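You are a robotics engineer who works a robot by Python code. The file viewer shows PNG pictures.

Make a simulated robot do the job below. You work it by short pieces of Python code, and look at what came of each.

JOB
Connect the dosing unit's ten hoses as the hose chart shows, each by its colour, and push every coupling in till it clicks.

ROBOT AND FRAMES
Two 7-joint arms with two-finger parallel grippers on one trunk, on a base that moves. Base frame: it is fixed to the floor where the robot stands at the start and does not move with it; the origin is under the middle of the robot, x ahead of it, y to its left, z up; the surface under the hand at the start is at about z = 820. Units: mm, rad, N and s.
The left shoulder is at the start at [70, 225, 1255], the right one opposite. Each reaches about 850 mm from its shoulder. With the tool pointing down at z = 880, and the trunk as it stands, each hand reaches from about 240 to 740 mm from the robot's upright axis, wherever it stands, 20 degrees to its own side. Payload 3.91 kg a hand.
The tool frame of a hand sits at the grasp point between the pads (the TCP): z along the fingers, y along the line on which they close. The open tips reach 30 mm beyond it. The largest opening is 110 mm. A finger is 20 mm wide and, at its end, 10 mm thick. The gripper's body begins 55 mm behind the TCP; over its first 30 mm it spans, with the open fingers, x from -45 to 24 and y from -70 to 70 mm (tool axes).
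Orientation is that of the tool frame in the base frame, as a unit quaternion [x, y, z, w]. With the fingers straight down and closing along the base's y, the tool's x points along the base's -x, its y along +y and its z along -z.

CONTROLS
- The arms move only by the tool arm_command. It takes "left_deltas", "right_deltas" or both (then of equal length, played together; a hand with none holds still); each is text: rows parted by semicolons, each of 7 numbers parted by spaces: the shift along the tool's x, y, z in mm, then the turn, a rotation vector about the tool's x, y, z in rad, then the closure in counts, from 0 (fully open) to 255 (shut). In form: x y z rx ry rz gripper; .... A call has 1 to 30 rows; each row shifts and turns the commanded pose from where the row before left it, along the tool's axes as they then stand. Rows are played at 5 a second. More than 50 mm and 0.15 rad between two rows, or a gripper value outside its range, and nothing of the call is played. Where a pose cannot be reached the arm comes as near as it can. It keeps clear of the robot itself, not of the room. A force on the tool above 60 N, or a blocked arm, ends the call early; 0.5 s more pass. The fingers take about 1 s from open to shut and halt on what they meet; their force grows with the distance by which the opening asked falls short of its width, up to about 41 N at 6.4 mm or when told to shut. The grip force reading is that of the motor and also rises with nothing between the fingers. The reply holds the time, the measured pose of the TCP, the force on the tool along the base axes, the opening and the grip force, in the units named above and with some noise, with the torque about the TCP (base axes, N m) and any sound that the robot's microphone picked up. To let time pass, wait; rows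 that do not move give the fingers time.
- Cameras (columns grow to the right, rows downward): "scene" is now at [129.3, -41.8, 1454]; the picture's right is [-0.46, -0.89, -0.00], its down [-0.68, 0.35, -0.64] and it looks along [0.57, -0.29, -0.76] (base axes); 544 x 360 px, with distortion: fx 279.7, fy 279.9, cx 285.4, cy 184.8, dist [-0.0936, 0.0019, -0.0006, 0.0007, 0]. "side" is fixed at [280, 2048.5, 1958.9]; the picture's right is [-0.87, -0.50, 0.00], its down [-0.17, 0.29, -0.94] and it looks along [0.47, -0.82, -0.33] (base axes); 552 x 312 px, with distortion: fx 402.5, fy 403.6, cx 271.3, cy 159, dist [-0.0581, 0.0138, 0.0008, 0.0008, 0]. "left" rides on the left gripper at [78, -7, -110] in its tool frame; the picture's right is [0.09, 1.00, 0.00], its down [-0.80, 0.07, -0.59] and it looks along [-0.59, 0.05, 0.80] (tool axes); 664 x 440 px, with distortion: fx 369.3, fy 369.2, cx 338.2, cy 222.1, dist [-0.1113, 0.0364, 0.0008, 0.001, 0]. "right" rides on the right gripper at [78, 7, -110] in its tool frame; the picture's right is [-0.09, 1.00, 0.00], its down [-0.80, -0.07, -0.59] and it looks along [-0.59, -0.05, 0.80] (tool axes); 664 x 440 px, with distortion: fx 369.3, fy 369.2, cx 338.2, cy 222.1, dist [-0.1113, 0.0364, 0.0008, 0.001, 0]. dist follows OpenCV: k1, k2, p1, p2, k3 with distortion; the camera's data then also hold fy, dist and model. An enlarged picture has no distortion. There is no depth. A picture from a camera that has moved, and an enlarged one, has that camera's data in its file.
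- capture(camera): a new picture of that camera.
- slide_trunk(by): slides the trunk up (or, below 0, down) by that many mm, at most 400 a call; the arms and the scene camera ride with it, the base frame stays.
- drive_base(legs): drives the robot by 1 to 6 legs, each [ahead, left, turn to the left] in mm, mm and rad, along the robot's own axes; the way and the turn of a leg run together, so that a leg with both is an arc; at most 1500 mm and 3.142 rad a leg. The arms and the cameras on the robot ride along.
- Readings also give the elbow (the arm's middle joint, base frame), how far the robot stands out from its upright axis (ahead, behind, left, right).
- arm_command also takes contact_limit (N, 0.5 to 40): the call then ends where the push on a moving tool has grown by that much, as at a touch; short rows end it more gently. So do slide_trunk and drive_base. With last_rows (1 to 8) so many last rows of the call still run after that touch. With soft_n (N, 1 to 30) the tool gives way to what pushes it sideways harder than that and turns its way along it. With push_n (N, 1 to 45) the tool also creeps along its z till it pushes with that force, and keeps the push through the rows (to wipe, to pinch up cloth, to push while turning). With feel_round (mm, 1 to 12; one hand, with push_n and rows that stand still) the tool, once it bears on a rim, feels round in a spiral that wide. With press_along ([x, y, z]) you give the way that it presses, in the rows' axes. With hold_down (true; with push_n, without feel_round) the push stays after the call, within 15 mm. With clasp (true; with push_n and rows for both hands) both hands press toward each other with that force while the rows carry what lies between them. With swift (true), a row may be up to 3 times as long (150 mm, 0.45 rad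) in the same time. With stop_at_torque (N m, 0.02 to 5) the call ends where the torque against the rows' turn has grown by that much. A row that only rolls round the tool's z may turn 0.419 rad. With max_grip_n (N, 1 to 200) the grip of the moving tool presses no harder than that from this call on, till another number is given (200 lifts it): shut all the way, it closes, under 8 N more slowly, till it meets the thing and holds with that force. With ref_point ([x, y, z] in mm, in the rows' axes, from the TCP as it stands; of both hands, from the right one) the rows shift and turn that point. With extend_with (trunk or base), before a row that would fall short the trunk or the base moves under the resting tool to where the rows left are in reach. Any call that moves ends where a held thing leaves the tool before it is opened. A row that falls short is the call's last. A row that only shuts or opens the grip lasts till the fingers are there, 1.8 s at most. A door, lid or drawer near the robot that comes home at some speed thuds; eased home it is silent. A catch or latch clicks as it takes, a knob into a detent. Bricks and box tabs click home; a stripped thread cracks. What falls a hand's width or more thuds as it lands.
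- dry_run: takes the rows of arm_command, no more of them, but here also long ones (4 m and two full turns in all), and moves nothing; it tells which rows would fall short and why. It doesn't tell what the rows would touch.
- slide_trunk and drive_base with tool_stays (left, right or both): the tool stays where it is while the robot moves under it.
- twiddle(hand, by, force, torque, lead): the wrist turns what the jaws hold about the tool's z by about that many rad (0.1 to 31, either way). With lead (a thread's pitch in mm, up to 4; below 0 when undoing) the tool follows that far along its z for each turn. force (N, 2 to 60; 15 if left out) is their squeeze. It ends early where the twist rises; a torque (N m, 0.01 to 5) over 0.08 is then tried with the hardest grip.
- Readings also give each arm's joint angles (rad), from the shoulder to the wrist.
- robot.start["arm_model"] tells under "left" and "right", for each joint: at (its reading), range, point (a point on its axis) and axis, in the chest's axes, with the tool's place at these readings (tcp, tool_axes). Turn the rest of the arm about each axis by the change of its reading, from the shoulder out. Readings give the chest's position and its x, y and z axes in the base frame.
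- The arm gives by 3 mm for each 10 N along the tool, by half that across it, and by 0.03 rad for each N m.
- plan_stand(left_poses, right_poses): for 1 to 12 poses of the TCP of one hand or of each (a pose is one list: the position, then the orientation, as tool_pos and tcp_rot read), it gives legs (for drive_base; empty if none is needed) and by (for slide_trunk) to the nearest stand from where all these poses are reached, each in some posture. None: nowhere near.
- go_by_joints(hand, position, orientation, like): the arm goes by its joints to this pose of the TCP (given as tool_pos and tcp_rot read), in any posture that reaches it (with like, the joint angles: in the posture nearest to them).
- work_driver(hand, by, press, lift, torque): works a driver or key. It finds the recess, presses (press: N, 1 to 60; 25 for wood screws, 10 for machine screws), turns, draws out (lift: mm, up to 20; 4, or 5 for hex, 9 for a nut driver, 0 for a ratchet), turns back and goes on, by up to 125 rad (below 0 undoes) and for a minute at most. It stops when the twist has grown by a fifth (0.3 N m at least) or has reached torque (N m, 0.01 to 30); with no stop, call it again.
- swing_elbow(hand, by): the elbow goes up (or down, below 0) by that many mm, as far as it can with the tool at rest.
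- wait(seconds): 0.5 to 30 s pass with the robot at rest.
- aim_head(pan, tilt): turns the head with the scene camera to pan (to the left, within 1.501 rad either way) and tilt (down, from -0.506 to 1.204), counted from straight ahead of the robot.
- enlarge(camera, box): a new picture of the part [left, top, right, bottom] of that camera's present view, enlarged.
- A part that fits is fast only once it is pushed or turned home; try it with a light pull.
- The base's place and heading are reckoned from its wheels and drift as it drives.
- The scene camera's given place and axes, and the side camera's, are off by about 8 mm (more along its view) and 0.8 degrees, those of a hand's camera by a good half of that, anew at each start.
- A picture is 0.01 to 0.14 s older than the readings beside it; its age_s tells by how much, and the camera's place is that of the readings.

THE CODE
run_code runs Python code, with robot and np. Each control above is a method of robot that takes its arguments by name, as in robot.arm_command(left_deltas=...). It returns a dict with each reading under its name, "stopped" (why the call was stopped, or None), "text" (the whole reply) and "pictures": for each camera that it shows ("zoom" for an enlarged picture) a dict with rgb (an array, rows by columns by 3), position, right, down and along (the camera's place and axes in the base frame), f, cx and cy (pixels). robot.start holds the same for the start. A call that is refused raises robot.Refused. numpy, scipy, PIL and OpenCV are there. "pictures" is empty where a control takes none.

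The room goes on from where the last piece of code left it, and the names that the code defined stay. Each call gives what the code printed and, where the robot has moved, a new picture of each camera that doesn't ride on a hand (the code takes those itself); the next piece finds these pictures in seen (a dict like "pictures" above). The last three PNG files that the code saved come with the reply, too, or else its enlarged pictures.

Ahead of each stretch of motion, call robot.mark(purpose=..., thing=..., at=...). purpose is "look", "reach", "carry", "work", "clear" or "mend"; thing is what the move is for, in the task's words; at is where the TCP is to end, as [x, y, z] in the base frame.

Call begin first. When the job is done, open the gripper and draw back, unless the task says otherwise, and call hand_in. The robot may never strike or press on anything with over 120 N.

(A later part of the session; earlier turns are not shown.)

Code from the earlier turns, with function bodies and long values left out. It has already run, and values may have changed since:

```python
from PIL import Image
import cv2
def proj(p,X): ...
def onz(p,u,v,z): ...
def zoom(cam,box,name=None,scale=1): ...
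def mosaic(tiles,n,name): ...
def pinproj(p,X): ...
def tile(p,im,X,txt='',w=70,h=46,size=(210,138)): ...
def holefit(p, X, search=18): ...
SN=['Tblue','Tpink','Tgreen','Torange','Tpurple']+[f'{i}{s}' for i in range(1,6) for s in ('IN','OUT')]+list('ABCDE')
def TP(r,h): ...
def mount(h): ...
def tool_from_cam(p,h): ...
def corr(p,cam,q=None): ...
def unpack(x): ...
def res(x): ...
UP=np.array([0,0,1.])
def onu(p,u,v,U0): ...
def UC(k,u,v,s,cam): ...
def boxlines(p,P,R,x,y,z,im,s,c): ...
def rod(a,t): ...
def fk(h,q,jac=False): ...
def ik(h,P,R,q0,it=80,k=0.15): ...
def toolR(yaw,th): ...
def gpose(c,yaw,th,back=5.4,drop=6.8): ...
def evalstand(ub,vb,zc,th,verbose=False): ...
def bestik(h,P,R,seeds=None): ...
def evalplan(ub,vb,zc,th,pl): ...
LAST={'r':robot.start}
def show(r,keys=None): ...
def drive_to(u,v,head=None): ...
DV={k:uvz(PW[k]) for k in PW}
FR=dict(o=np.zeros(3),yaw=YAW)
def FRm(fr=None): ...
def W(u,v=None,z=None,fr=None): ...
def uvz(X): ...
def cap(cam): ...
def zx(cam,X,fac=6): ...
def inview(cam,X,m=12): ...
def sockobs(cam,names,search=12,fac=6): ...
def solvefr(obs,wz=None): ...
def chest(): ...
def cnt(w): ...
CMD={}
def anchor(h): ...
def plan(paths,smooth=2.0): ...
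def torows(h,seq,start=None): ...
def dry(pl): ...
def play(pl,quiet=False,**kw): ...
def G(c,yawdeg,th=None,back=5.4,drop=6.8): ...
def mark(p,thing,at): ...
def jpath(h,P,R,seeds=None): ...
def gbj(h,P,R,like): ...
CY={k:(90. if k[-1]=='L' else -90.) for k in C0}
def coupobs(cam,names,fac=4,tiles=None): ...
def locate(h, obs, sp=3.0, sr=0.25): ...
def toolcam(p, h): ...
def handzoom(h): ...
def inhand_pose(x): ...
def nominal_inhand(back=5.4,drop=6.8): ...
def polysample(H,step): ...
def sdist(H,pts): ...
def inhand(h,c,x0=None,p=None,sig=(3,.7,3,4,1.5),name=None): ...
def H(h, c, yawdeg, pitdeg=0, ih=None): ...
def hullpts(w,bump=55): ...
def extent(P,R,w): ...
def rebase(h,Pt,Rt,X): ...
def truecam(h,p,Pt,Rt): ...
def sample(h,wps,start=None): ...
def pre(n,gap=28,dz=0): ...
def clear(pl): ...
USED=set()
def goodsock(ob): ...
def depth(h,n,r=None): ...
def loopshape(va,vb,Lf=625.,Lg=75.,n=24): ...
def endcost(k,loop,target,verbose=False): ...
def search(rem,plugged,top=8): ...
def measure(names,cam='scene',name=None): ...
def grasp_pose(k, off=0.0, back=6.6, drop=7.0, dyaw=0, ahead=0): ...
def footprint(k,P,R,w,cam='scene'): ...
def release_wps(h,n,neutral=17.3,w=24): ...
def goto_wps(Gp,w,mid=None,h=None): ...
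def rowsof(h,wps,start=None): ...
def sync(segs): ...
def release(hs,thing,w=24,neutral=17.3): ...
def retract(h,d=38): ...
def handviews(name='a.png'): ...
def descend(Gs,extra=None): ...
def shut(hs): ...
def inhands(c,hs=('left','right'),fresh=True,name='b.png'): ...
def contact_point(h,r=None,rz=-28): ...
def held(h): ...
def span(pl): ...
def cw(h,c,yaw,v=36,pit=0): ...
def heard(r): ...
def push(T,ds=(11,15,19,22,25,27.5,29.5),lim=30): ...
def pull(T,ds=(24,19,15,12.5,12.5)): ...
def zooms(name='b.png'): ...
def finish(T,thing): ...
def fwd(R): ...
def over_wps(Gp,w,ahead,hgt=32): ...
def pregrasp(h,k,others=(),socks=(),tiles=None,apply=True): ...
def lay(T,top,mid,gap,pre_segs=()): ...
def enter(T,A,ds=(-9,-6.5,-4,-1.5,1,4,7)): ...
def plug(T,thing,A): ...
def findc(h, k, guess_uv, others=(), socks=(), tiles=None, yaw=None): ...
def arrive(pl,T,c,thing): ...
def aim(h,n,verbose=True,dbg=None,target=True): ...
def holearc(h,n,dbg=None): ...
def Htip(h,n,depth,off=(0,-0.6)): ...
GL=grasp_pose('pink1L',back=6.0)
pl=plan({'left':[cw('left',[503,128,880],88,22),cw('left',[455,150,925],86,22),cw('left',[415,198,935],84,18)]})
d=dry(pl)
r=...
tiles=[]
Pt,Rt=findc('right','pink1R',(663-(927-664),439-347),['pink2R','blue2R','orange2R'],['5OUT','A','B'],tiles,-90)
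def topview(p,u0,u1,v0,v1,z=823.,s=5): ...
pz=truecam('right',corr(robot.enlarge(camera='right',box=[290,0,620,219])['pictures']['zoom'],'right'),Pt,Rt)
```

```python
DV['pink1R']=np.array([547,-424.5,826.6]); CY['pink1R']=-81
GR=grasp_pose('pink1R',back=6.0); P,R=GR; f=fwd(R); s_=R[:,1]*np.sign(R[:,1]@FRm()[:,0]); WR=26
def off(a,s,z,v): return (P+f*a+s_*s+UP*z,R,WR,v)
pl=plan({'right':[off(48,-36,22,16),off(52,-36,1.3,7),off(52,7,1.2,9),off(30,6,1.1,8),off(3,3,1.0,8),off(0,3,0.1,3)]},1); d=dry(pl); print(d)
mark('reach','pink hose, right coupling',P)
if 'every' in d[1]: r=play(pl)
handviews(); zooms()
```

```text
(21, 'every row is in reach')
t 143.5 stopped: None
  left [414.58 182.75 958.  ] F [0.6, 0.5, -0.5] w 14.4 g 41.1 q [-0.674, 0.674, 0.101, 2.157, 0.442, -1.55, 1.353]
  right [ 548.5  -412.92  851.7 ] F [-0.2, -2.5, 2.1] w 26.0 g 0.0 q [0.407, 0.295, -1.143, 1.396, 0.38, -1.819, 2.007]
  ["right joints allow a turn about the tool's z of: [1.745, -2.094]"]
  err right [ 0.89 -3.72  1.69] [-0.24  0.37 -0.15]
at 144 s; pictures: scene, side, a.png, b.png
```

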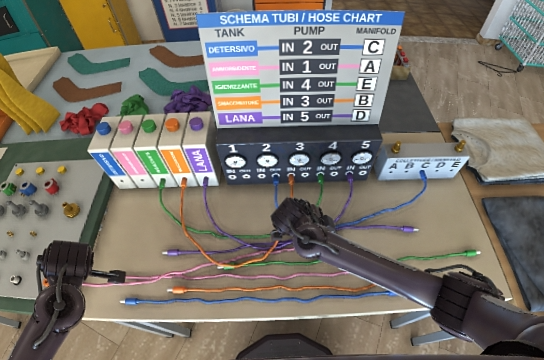

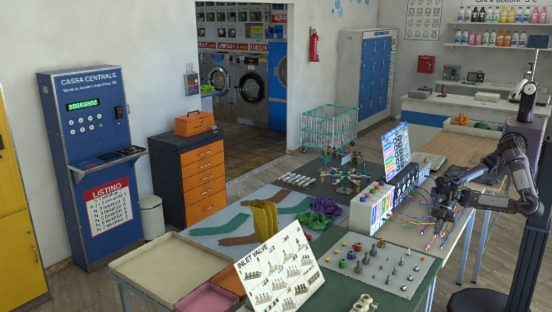

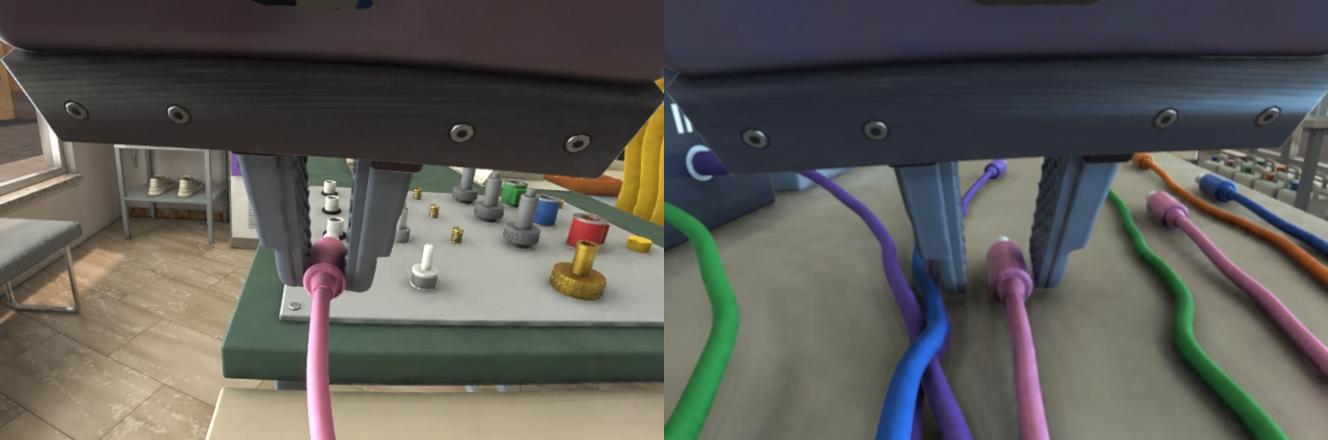

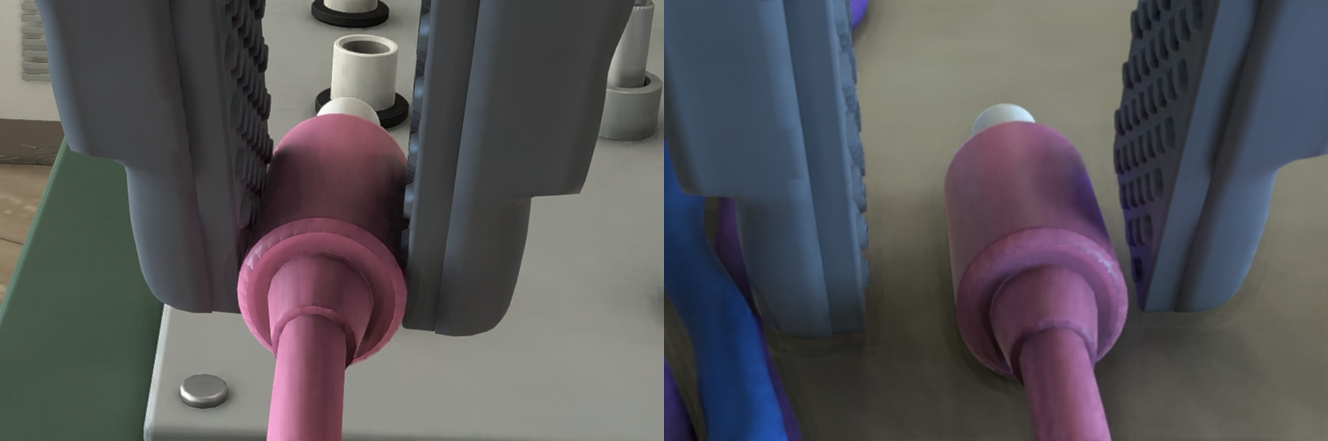

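```python
P,R,w=CMD['right']; P1=P-fwd(R)*2+UP*0.4
r=play({'right':[(P1,R,w),(P1,R,0)]},quiet=True); print(r['right_width'],r['right_grip_force'],r['right_contact_force'])
inhands('pink',['right']); print(held('left'),held('right'))
hr=held('right')
segs=[{'left':[cw('left',[415,200,945],84,22)],'right':[cw('right',[535,-430,878],-76,22)]},
 {'left':[cw('left',[425,150,975],70,32)],'right':[cw('right',[470,-490,950],-60,32)]}]
pl=plan(sync(segs)); span(pl); d=dry(pl); print(d)
```

```text
14.2 40.9 [-0.3, -0.3, 1.7]
right in hand: ahead of corner 7.8, above corner 7.1, side -0.20, pitch -0.1 yaw 0.3 | edges 64+16 rms 0.49
[415. 198. 935.] [ 549.74 -423.9   827.25]
span [603, 602, 602, 601, 601, 600, 601, 602, 602]
(9, 'every row is in reach')
at 145 s; pictures: scene, side, b.png
```

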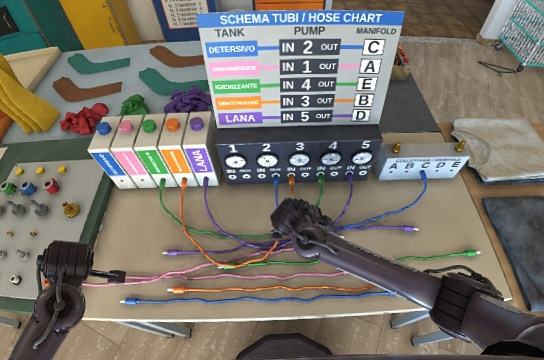

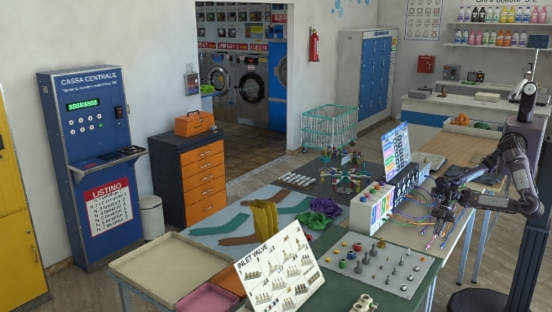

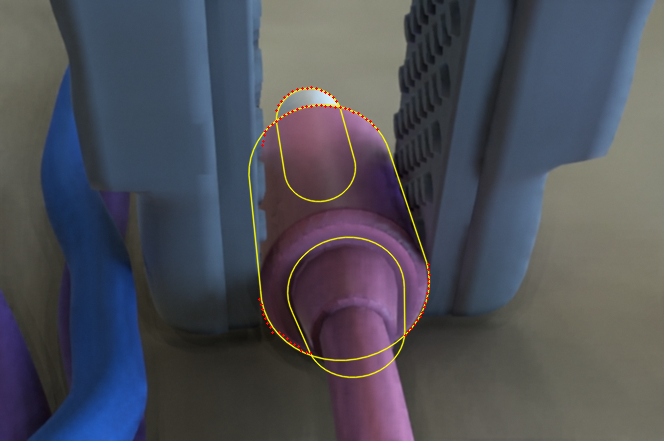

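```python
mark('carry','pink hose to pump 1 OUT and manifold A',pl['left'][-1][0])
r=play(pl)
cap('scene'); zoom('scene',[90,130,460,360],'a.png',2); cap('side'); zoom('side',[345,140,500,255],'b.png',2)
T={'left':'1OUT','right':'A'}; GAP=14
pl=lay(T,(590,1035,30,0),(672,935),GAP); clear(pl); span(pl); d=dry(pl); print(d)
```

```text
t 148.1 stopped: None
  left [419.35 137.09 998.9 ] F [-0.1, -0.5, 0.6] w 14.4 g 40.8 q [-0.768, 0.747, 0.099, 2.351, 0.403, -1.543, 1.29]
  right [ 462.59 -477.91  971.6 ] F [0.1, 0.8, 0.3] w 14.2 g 41.0 q [0.342, 0.831, -1.227, 2.197, 0.316, -1.923, 1.899]
  ["left joints allow a turn about the tool's z of: [5.236, -2.094]", "right joints allow a turn about the tool's z of: [1.222, -1.396]"]
  err left [-0.37  1.91  0.42] [-0.23 -0.06  0.09]
  err right [ 0.81 -2.55 -1.61] [-0.24  0.13  0.31]
left max u [456, 459, 475, 492, 509, 525, 541, 557, 572, 587, 602, 618, 635, 652, 669, 681, 690, 696, 702, 706, 708] min z 857
right max u [504, 499, 511, 523, 535, 546, 558, 569, 579, 590, 602, 617, 634, 651, 668, 680, 689, 695, 701, 705, 707] min z 856
span [599, 590, 577, 562, 548, 533, 519, 505, 491, 478, 466, 459, 453, 448, 443, 440, 440, 440, 440, 440, 440]
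(21, "right hand would fall short: row 11, 12, 13, 14, 15, 16, 17, 18, 19, 20, 21 (row 11: the arm would meet the robot's body; short by 8.0 mm and 0.035 rad; another posture of the arm reaches the last pose; with extend_with the robot looks for a place from which the rows are in reach)")
at 149 s; pictures: scene, side, a.png, b.png
```

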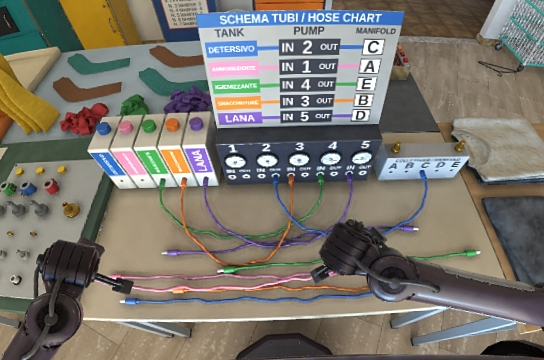

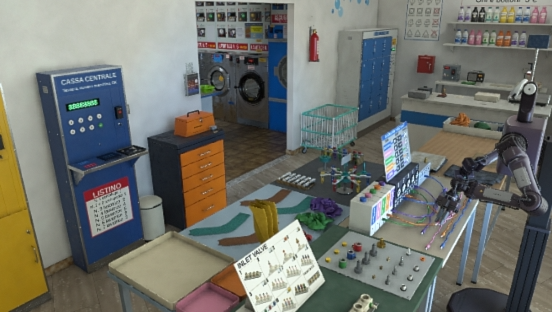

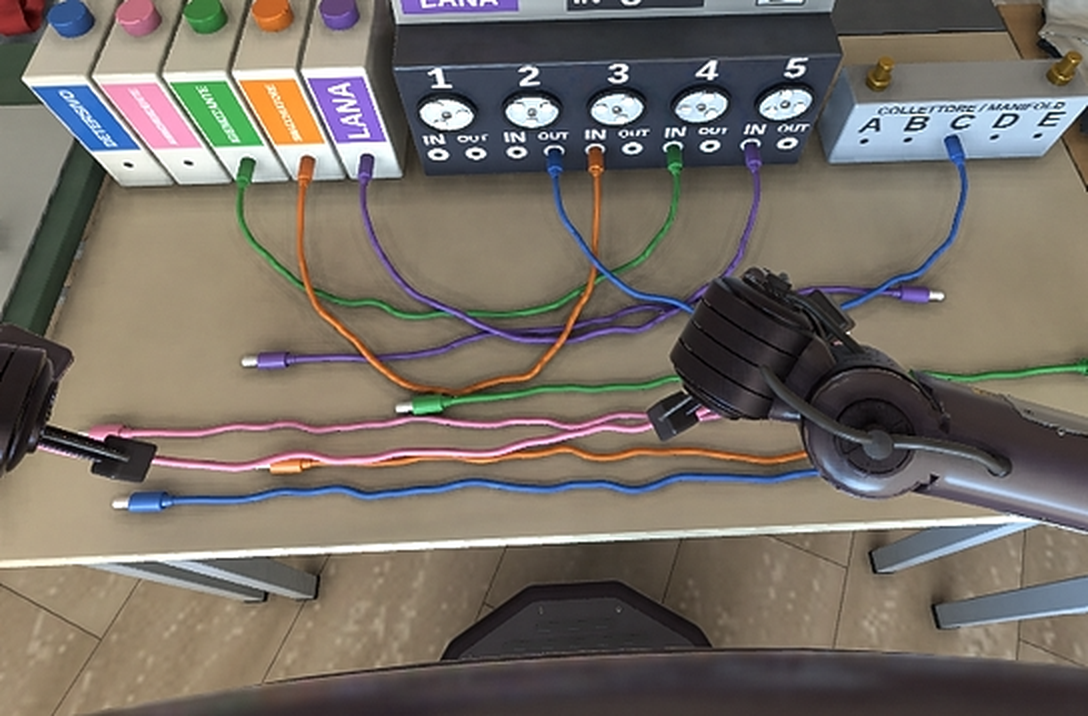

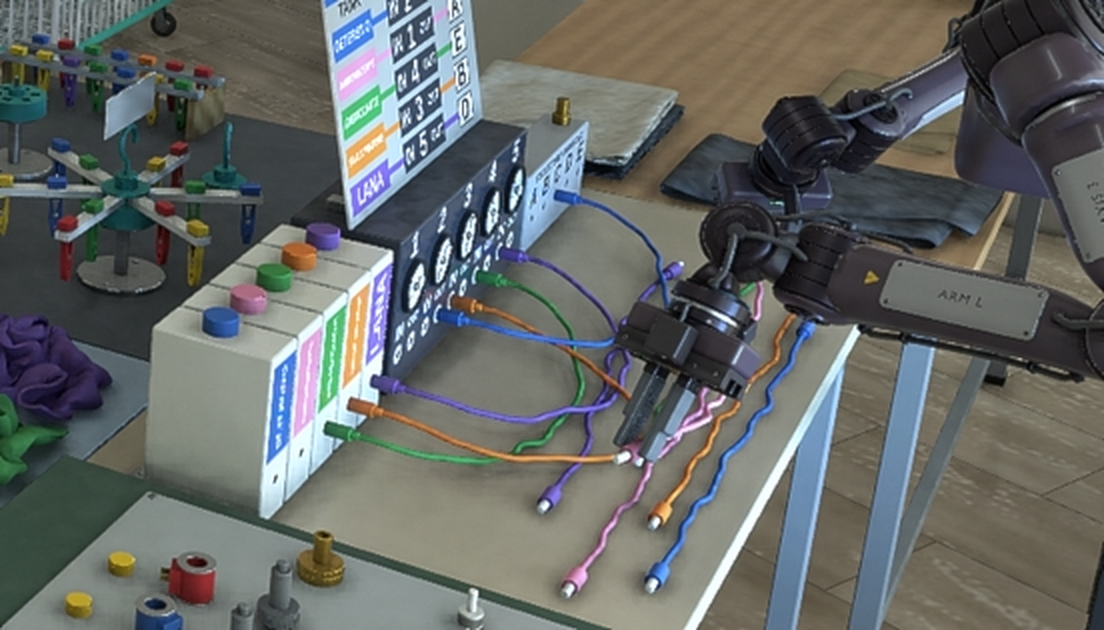

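```python
def drive_v(v,u=115):
    x,y,a=LAST['r']['robot x, y, heading']; d=W(u,v,0)[:2]-[x,y]
    old={h:TP(LAST['r'],h) for h in('left','right')}
    r=robot.drive_base(legs=[[float(d[0]*np.cos(a)+d[1]*np.sin(a)),float(-d[0]*np.sin(a)+d[1]*np.cos(a)),0.]]); show(r); print(r['robot x, y, heading'],uvz(np.r_[r['robot x, y, heading'][:2],0]))
    return r
def reregister():
    cap('scene'); ob=[o for o in sockobs('scene',[n for n in SN if n not in USED]) if 55<o[4]<75]
    fr,x,e=solvefr(ob); print('frame shift',x,'res',np.abs(e).max(0),[o[1] for o in ob]); FR.update(fr)
    for h in('left','right'): anchor(h)
mark('carry','pink hose to pump 1 OUT and manifold A',H('left',pre('1OUT',GAP),0)[0])
r=drive_v(-435); reregister(); print(held('left'),held('right'))
pl=lay(T,(600,1025,20,0),(672,935),GAP); clear(pl); span(pl); d=dry(pl); print(d)
```

```text
t 150.6 stopped: None
  left [ 417.88  -21.83 1000.1 ] F [-0.1, 0.2, -0.8] w 14.4 g 41.8 q [-0.77, 0.75, 0.098, 2.351, 0.403, -1.543, 1.295]
  right [ 460.33 -636.11  973.  ] F [-0.1, 0.0, -0.1] w 14.2 g 40.9 q [0.337, 0.834, -1.222, 2.199, 0.321, -1.92, 1.892]
[64.6, -440.2, -0.105] [ 114.32 -431.96    0.  ]
frame shift [-1.21  1.55  0.37  0.  ] res [0.46 0.17] ['Tblue', 'Tpink', '1IN', '1OUT', '2IN', '3OUT', '4OUT', '5OUT', 'A', 'B', 'D', 'E']
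[423.16  -7.36 975.24] [ 469.69 -650.45  949.7 ]
left max u [454, 460, 480, 501, 521, 541, 560, 579, 597, 615, 632, 650, 667, 680, 689, 696, 702, 706, 708] min z 857
right max u [504, 501, 516, 531, 545, 559, 573, 587, 600, 615, 631, 649, 666, 679, 688, 695, 701, 705, 707] min z 856
span [602, 591, 573, 555, 538, 520, 502, 485, 468, 456, 449, 446, 442, 440, 440, 440, 440, 440, 440]
(19, 'every row is in reach')
at 151 s; pictures: scene, side, 820_zoom.png, 821_zoom.png, 822_zoom.png
```

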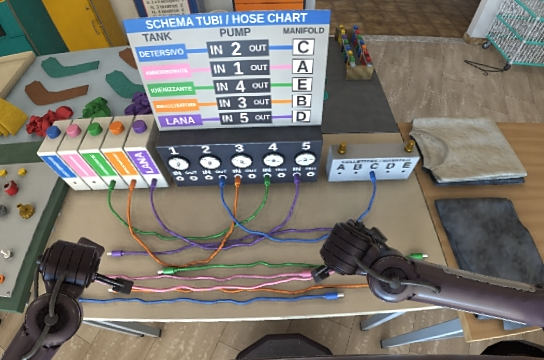

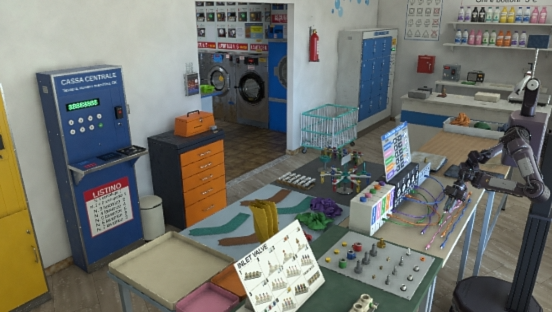

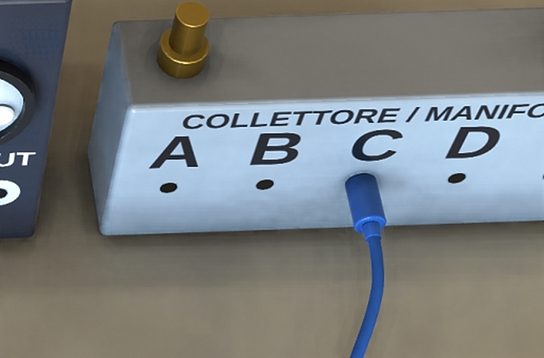

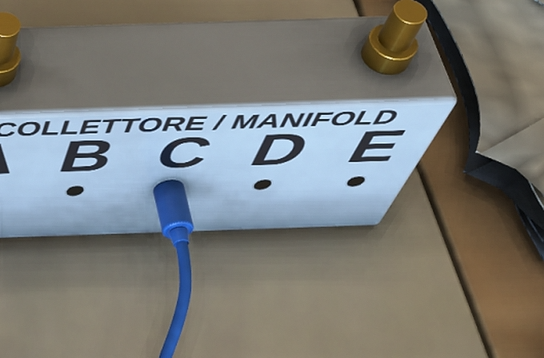

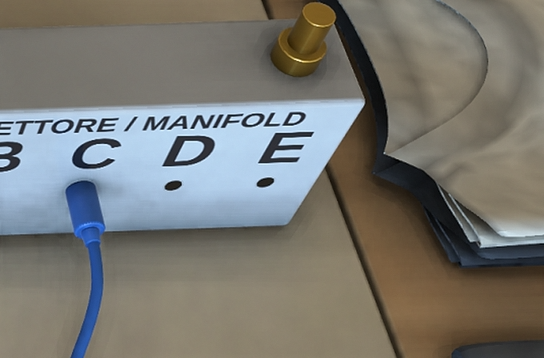

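```python
A=arrive(pl,T,'pink','pink hose to pump 1 OUT and manifold A')
```

```text
t 156.2 stopped: None
  left [ 684.32 -183.68  890.  ] F [-0.1, 0.0, 0.2] w 14.4 g 41.1 q [0.031, 0.093, 0.017, 1.559, -0.157, -0.969, 0.168]
  right [ 681.07 -623.82  886.6 ] F [-0.3, -0.7, 0.1] w 14.2 g 41.1 q [0.031, 0.117, -0.201, 1.573, 0.03, -0.981, 0.209]
  ["left joints allow a turn about the tool's z of: [5.411, -0.698]", "right joints allow a turn about the tool's z of: [0.698, -5.585]"]
  err left [1.45 0.54 3.13] [-0.1  -0.28  0.27]
  err right [-0.74 -0.29 -0.  ] [-0.08 -0.01 -0.09]
left in hand: ahead of corner 6.3, above corner 6.8, side -0.01, pitch -0.9 yaw 0.8 | edges 67+13 rms 0.24
right in hand: ahead of corner 8.5, above corner 6.7, side -0.17, pitch -0.5 yaw -0.1 | edges 66+16 rms 0.51
left [('2IN', 66), ('1OUT', 219)] arc [219.31   0.93   0.  ] res 0.47 
  tip-hole [-13.44   1.63   1.97] axis yaw 1.1 pitch 0.9 true-cmd [0.96 1.12 1.5 ] true-reported [ 0.1   0.31 -0.7 ]
right [('5OUT', 64), ('B', 62), ('D', 62), ('A', 275)] arc [275.    0.8   0. ] res 0.93 
  tip-hole [-14.65   1.5   -0.76] axis yaw 0.0 pitch 0.4 true-cmd [-1.33  1.41 -0.55] true-reported [-2.49 -0.24  0.53]
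at 156 s; pictures: scene, side, b.png, a.png, c.png
```

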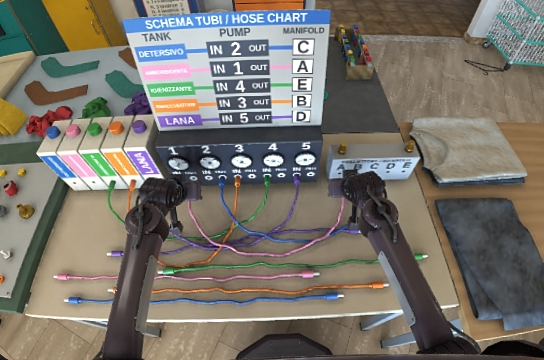

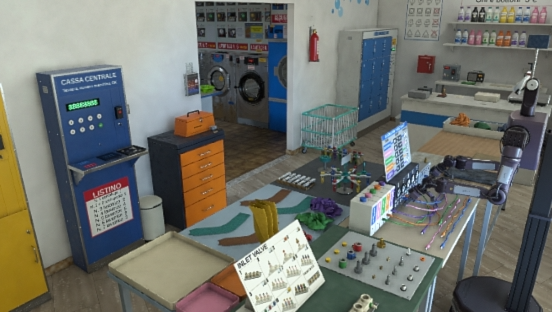

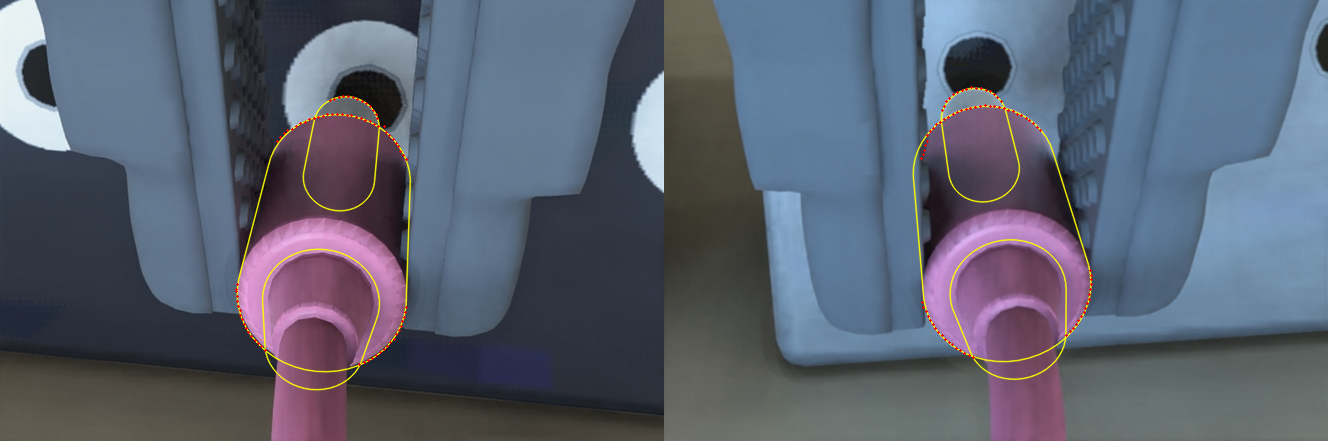

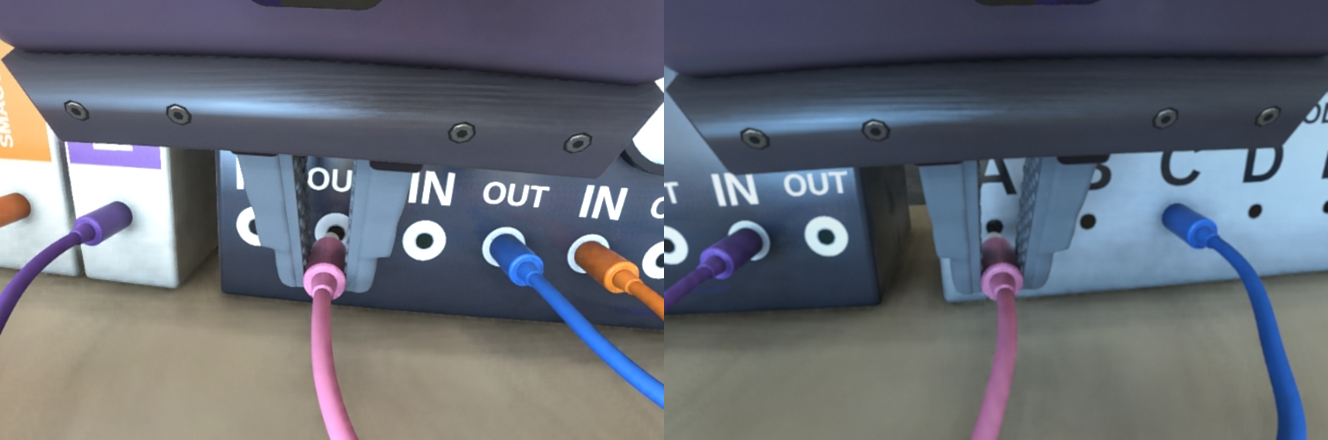

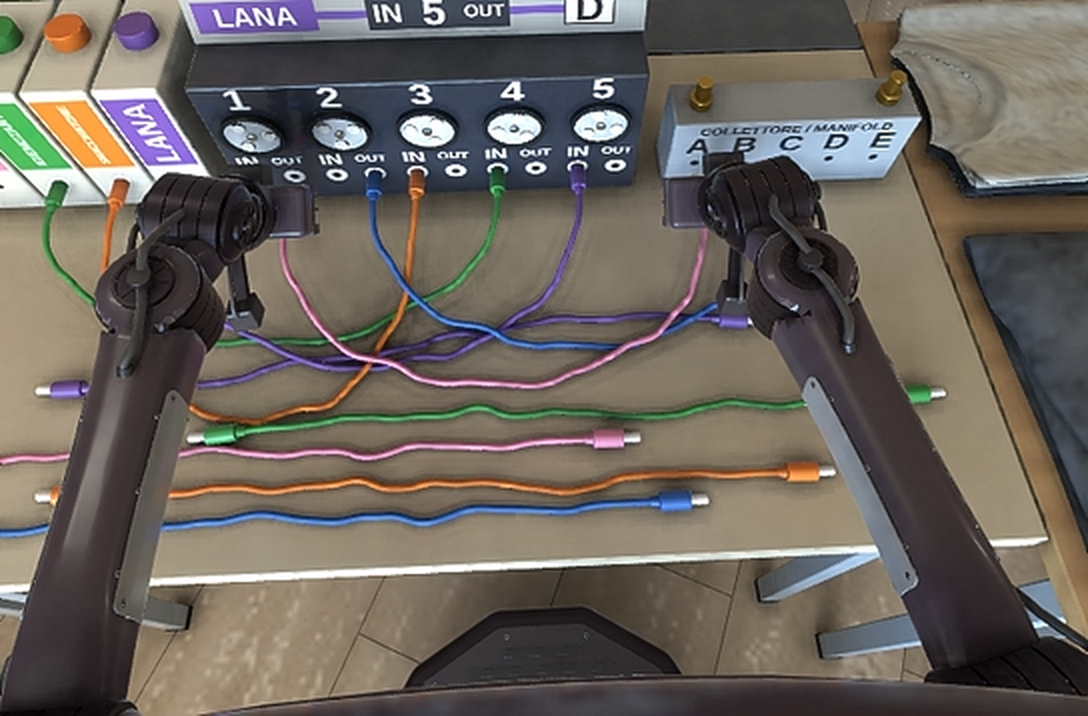

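```python
print(plug(T,'pink hose',A))
cap('scene'); zoom('scene',[50,160,460,330],'c.png',2); zoom('scene',[290,200,400,273],'a.png',2)
```

```text
enter None {'left': (array([ 7.1, -0.5, -0.5]), [-1.3, 1.6, 1.7]), 'right': (array([6.7, 0.8, 0.5]), [-3.9, -0.5, 0.8])}
push None ['heard: snap, snap'] {'left': (array([17.9, -0.8, -0.2]), [-20.1, 2.3, 1.6]), 'right': (array([17. ,  0.6,  0.2]), [-20.6, 2.2, 2.3])}
seen depth {'left': array([16.4,  0.1, -0.2]), 'right': array([17.1, -0.3, -0.5])}
pull None [] {'left': (array([17.3, -1. , -0.3]), array([5.6, 1.5, 1.3])), 'right': (array([16.9,  0.4,  0.3]), array([ 4.2, -0.2, -0.6]))}
released {'left': (23.8, [0.4, 0.5, -0.3]), 'right': (24.1, [-0.1, 0.8, -0.2])} None
True
at 162 s; pictures: scene, side, b.png, c.png, a.png
```

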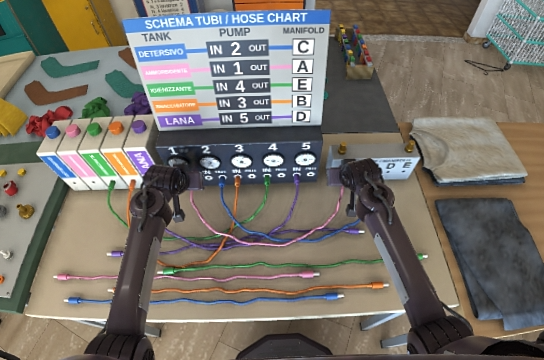

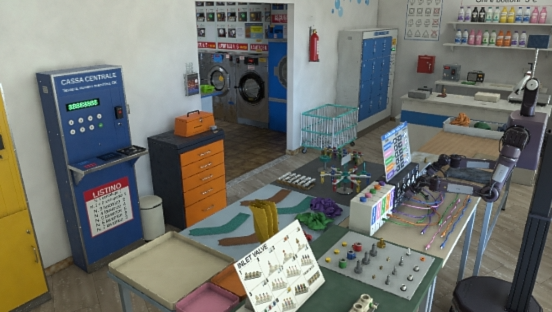

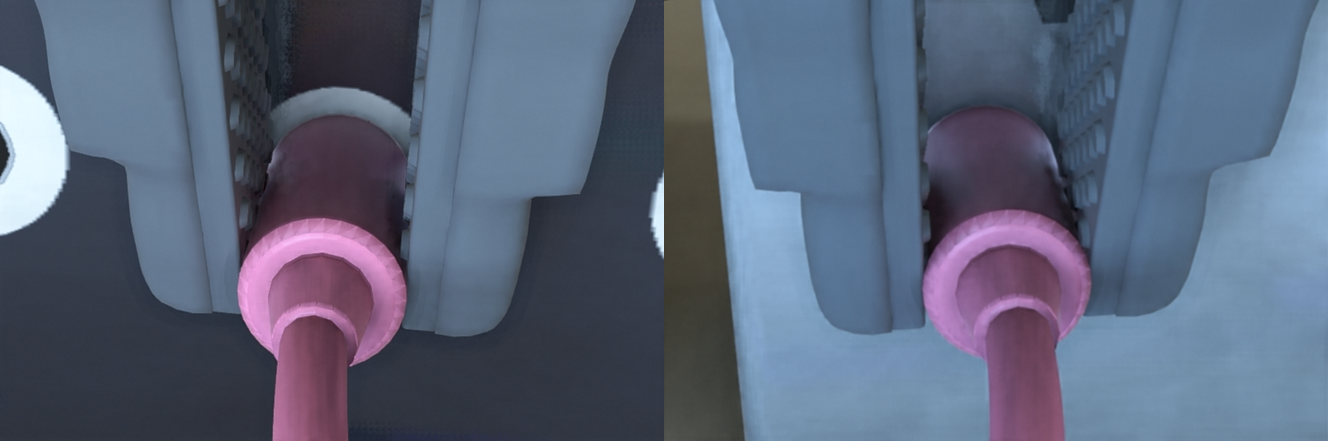

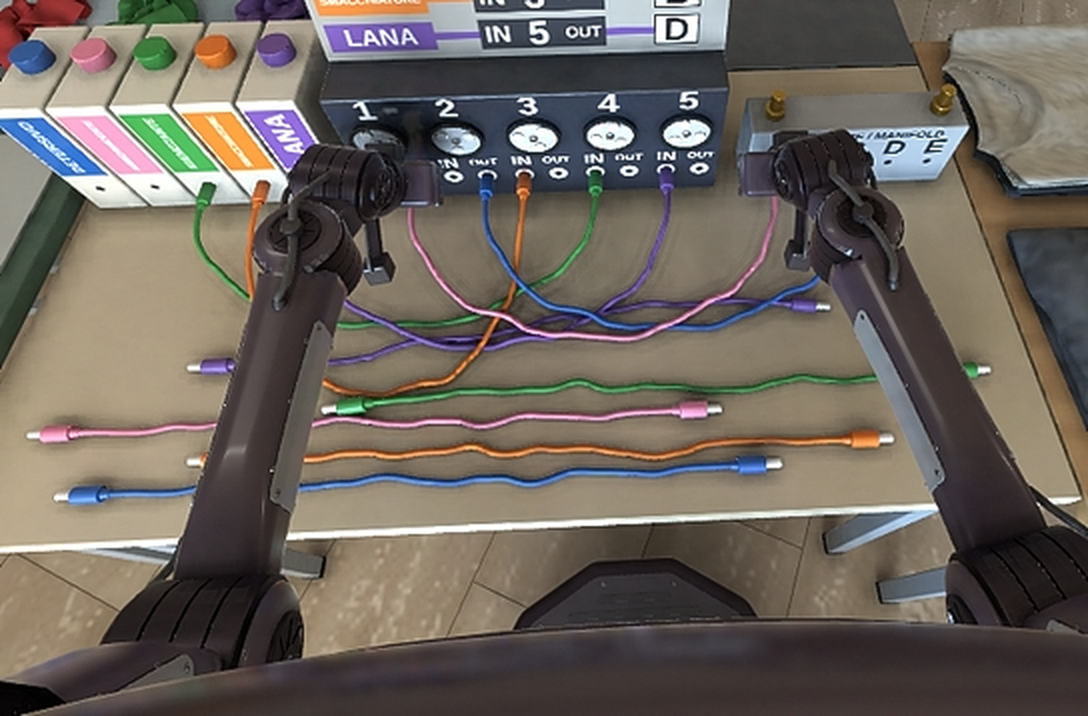

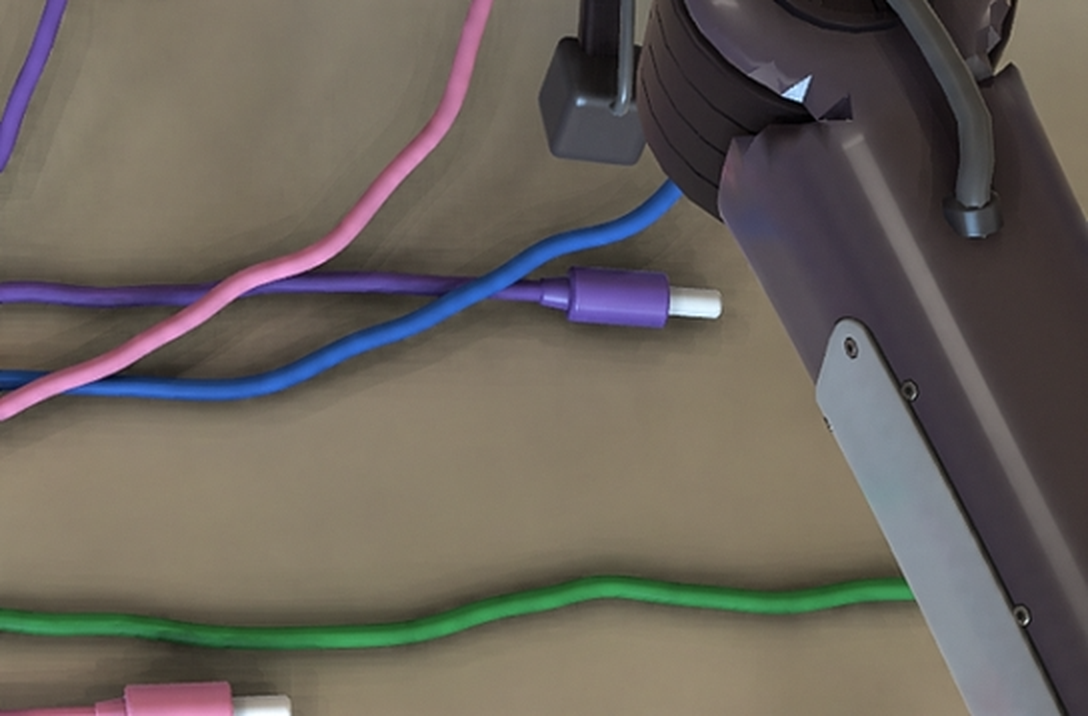

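```python
Sc=cap('scene')
DV['purple2R']=uvz(onz(Sc,352.5,230.5,826.6)); CY['purple2R']=-95; DV['purple2L']=uvz(onz(Sc,118,254,826.6)); CY['purple2L']=90; DV['green2L']=uvz(onz(Sc,168,270.5,826.6)); CY['green2L']=95
measure(['purple2L','purple2R','green2L','pink2L','pink2R','orange2R','blue2R','blue2L'],name='c.png')
GL=grasp_pose('purple2L',back=6); GR=grasp_pose('purple2R',-2,back=6); WL,WR=32,25
pl=plan({'left':retract('left')+goto_wps(GL,WL),'right':retract('right')+over_wps(GR,WR,32,28)},1.5)
clear(pl); d=dry(pl); print(d)
Image.fromarray(np.hstack([footprint('purple2L',*GL,WL),footprint('purple2R',*GR,WR),footprint('purple2R',GR[0]+fwd(GR[1])*32,GR[1],WR)])).save('a.png')
```

```text
purple2L [524.21  12.86 826.6 ] moved [0.9  3.15] 90.3 1914
purple2R [ 570.37 -643.59  826.6 ] moved [-0.96 -2.76] -96.9 2721
green2L [ 474.23 -144.02  826.6 ] moved [-1.72 -2.87] 95.7 3014
pink2L [458.21 154.45 826.62] moved [-0.66  0.51] 90.1 2091
pink2R [ 455.17 -505.56  826.62] moved [-0.09 -0.04] -90.2 3440
orange2R [ 417.95 -678.89  826.62] moved [0.03 0.14] -90.8 3208
blue2R [ 397.83 -560.06  826.62] moved [-0.09  0.13] -90.2 3365
blue2L [396.77  99.87 826.62] moved [-0.66  0.43] 90.4 2495
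left max u [737, 727, 717, 706, 695, 683, 671, 661, 652, 643, 633, 622, 611, 598, 586, 580, 580, 580, 580] min z 843
right max u [734, 724, 715, 708, 700, 692, 684, 679, 674, 668, 662, 655, 647, 639, 631, 631, 631, 631, 631] min z 848
(19, 'every row is in reach')
at 162 s; pictures: scene, side, a.png
```

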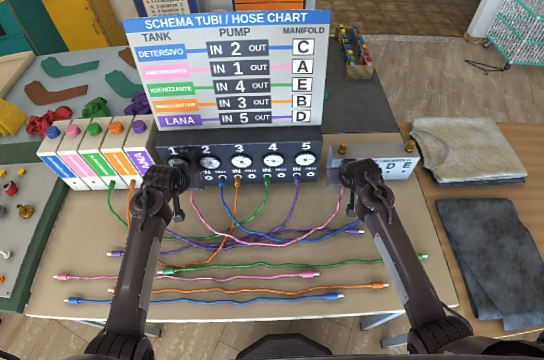

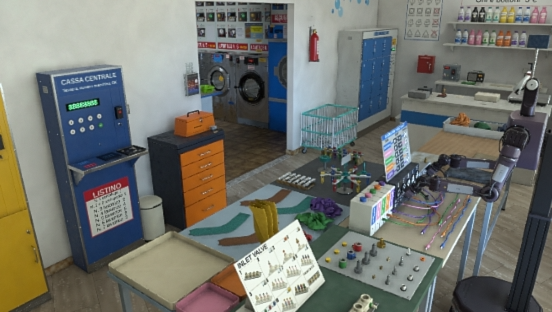

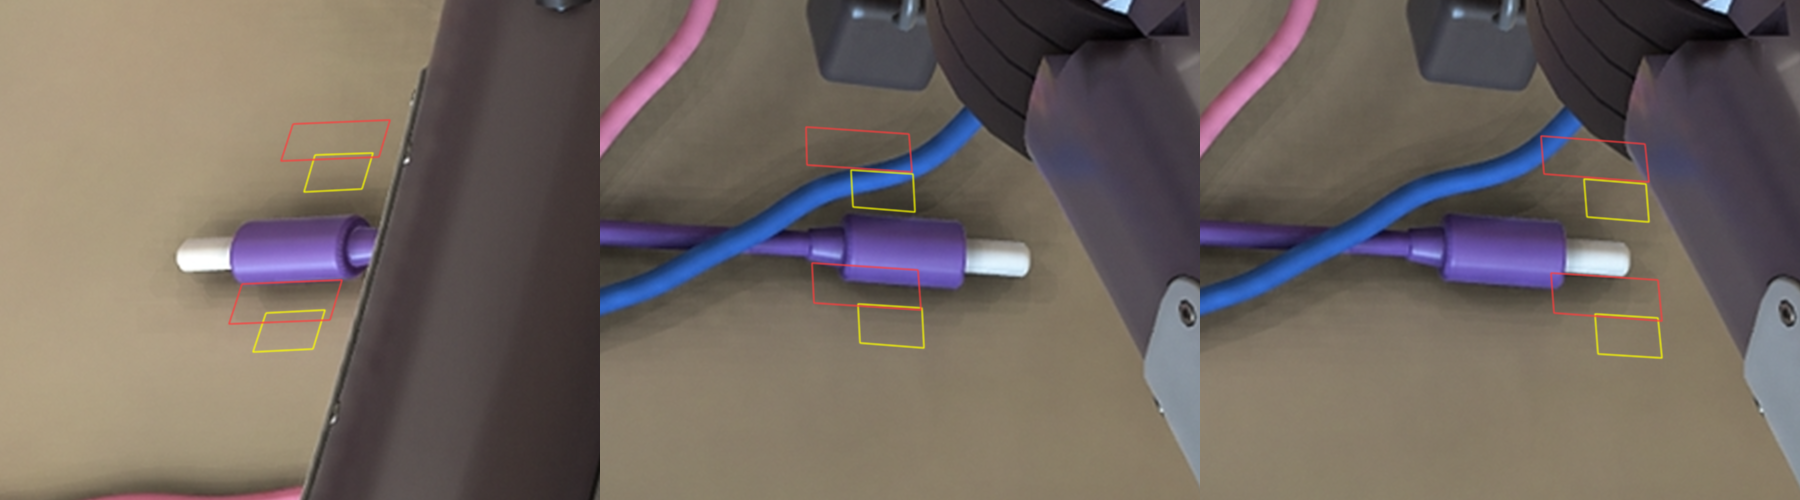

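```python
mark('reach','second purple hose couplings',GL[0])
r=play(pl); handviews()
tiles=[]; A_=pregrasp('left','purple2L',['pink2L','blue2L'],['Tblue','Tpink'],tiles); B_=pregrasp('right','purple2R',['green2R','orange2R'],['B','D','E'],tiles); mosaic(tiles,3,'b.png')
```

```text
t 166.3 stopped: None
  left [525.98 -17.74 872.8 ] F [-0.5, 0.4, 0.3] w 32.3 g 0.2 q [0.075, 0.581, -0.585, 1.51, 1.19, -1.58, 0.918]
  right [ 567.61 -662.3   877.9 ] F [-0.1, -0.2, -0.4] w 24.1 g 0.1 q [0.443, 0.408, -1.058, 1.391, 0.764, -1.93, 1.73]
  ["left joints allow a turn about the tool's z of: [6.109, -2.269]", "right joints allow a turn about the tool's z of: [1.571, -1.745]"]
  err left [ 1.6   0.47 -0.05] [-0.21  0.37 -0.28]
  err right [ 1.28 -2.09 -0.01] [-0.04  0.17  0.2 ]
numpy/_core/fromnumeric.py:3860: RuntimeWarning: Mean of empty slice.
  return _methods._mean(a, axis=axis, dtype=dtype,
numpy/_core/_methods.py:136: RuntimeWarning: invalid value encountered in divide
  ret = um.true_divide(
left purple2L true-cmd [-0.14 -0.36 -0.95] true-reported [ 0.32 -1.85  0.2 ] rot [-0.11  0.15 -0.06] res 0.8 coupling-expected [-0.02 -0.76] yaw 90.8 [('purple2L', 2658), ('blue2L', 2931)] ['Tpink']
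right purple2R true-cmd [2.25 1.51 0.51] true-reported [-0.54  1.53  1.25] rot [ 0.07  0.04 -0.03] res 1.3 coupling-expected [0.1  0.89] yaw -99.3 [('purple2R', 3370), ('orange2R', 4062)] ['D', 'E']
at 166 s; pictures: scene, side, a.png, b.png
```

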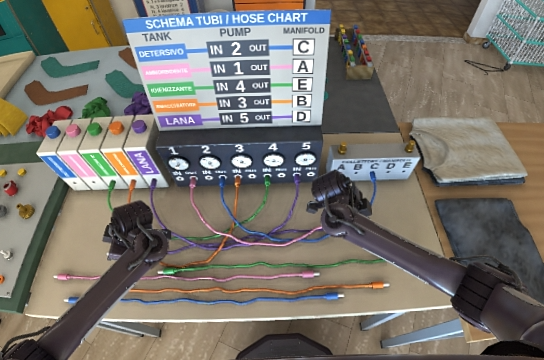

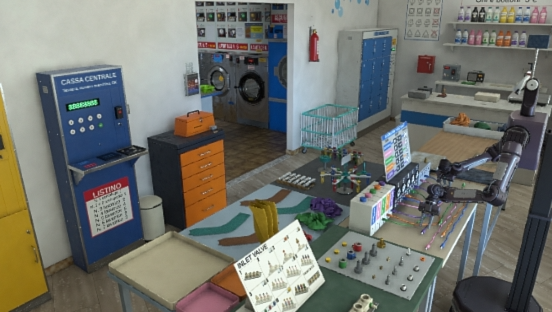

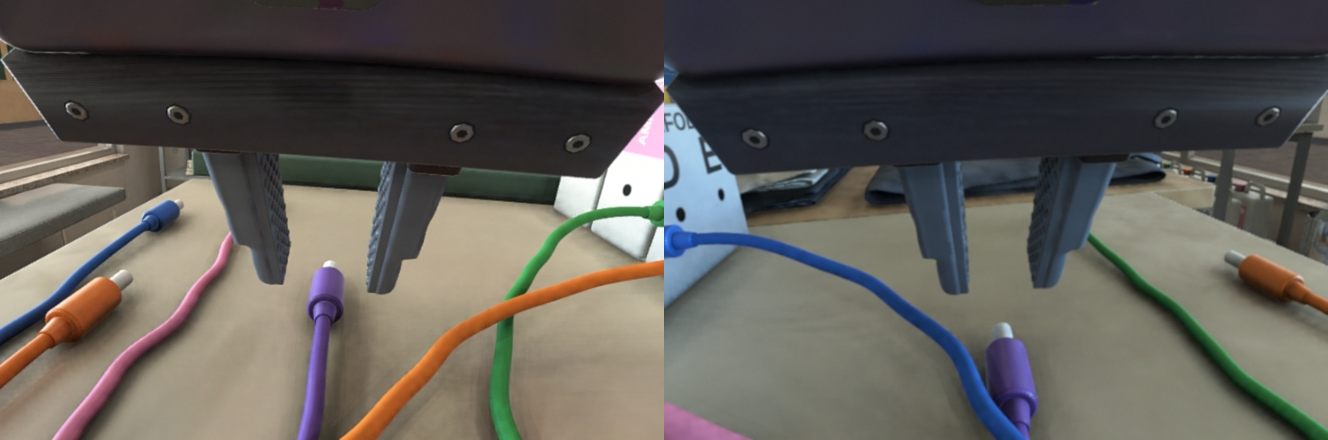

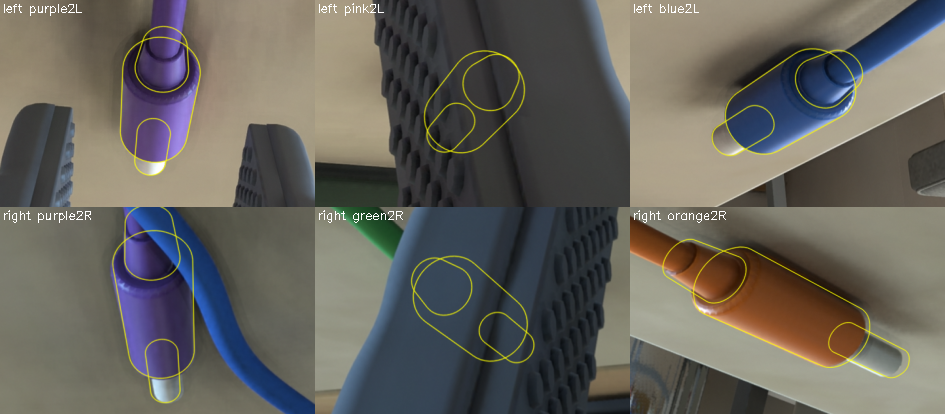

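```python
GL=grasp_pose('purple2L',back=6); GR=grasp_pose('purple2R',0,back=6.5); P,R=GR; f=fwd(R); s_=R[:,1]*np.sign(R[:,1]@FRm()[:,0]); WR=24
P2,R2=GL
pl=plan({'right':[off(32,-2,9,9),off(31,-2,1.5,6),off(22,1,1.3,8),off(3,1,1.2,8),off(0,1,0.4,3)],'left':[(P2-R2[:,2]*9,R2,WL,9),(P2,R2,WL,4)]},1)
r=play(pl); handviews(); zooms()
```

```text
t 168.6 stopped: None
  left [525.44  -2.51 851.3 ] F [0.8, 0.9, -0.6] w 32.3 g 0.1 q [0.021, 0.469, -0.419, 1.438, 1.1, -1.435, 0.883]
  right [ 572.51 -630.43  851.6 ] F [0.0, -0.3, 0.7] w 24.1 g 0.0 q [0.447, 0.283, -1.065, 1.236, 0.756, -1.861, 1.758]
  ["left joints allow a turn about the tool's z of: [6.283, -2.967]", "right joints allow a turn about the tool's z of: [1.745, -1.92]"]
  err right [-0.81 -3.02  1.29] [-0.2   0.19  0.2 ]
  err left [1.16 0.41 1.39] [-0.21  0.37 -0.28]
at 169 s; pictures: scene, side, a.png, b.png
```

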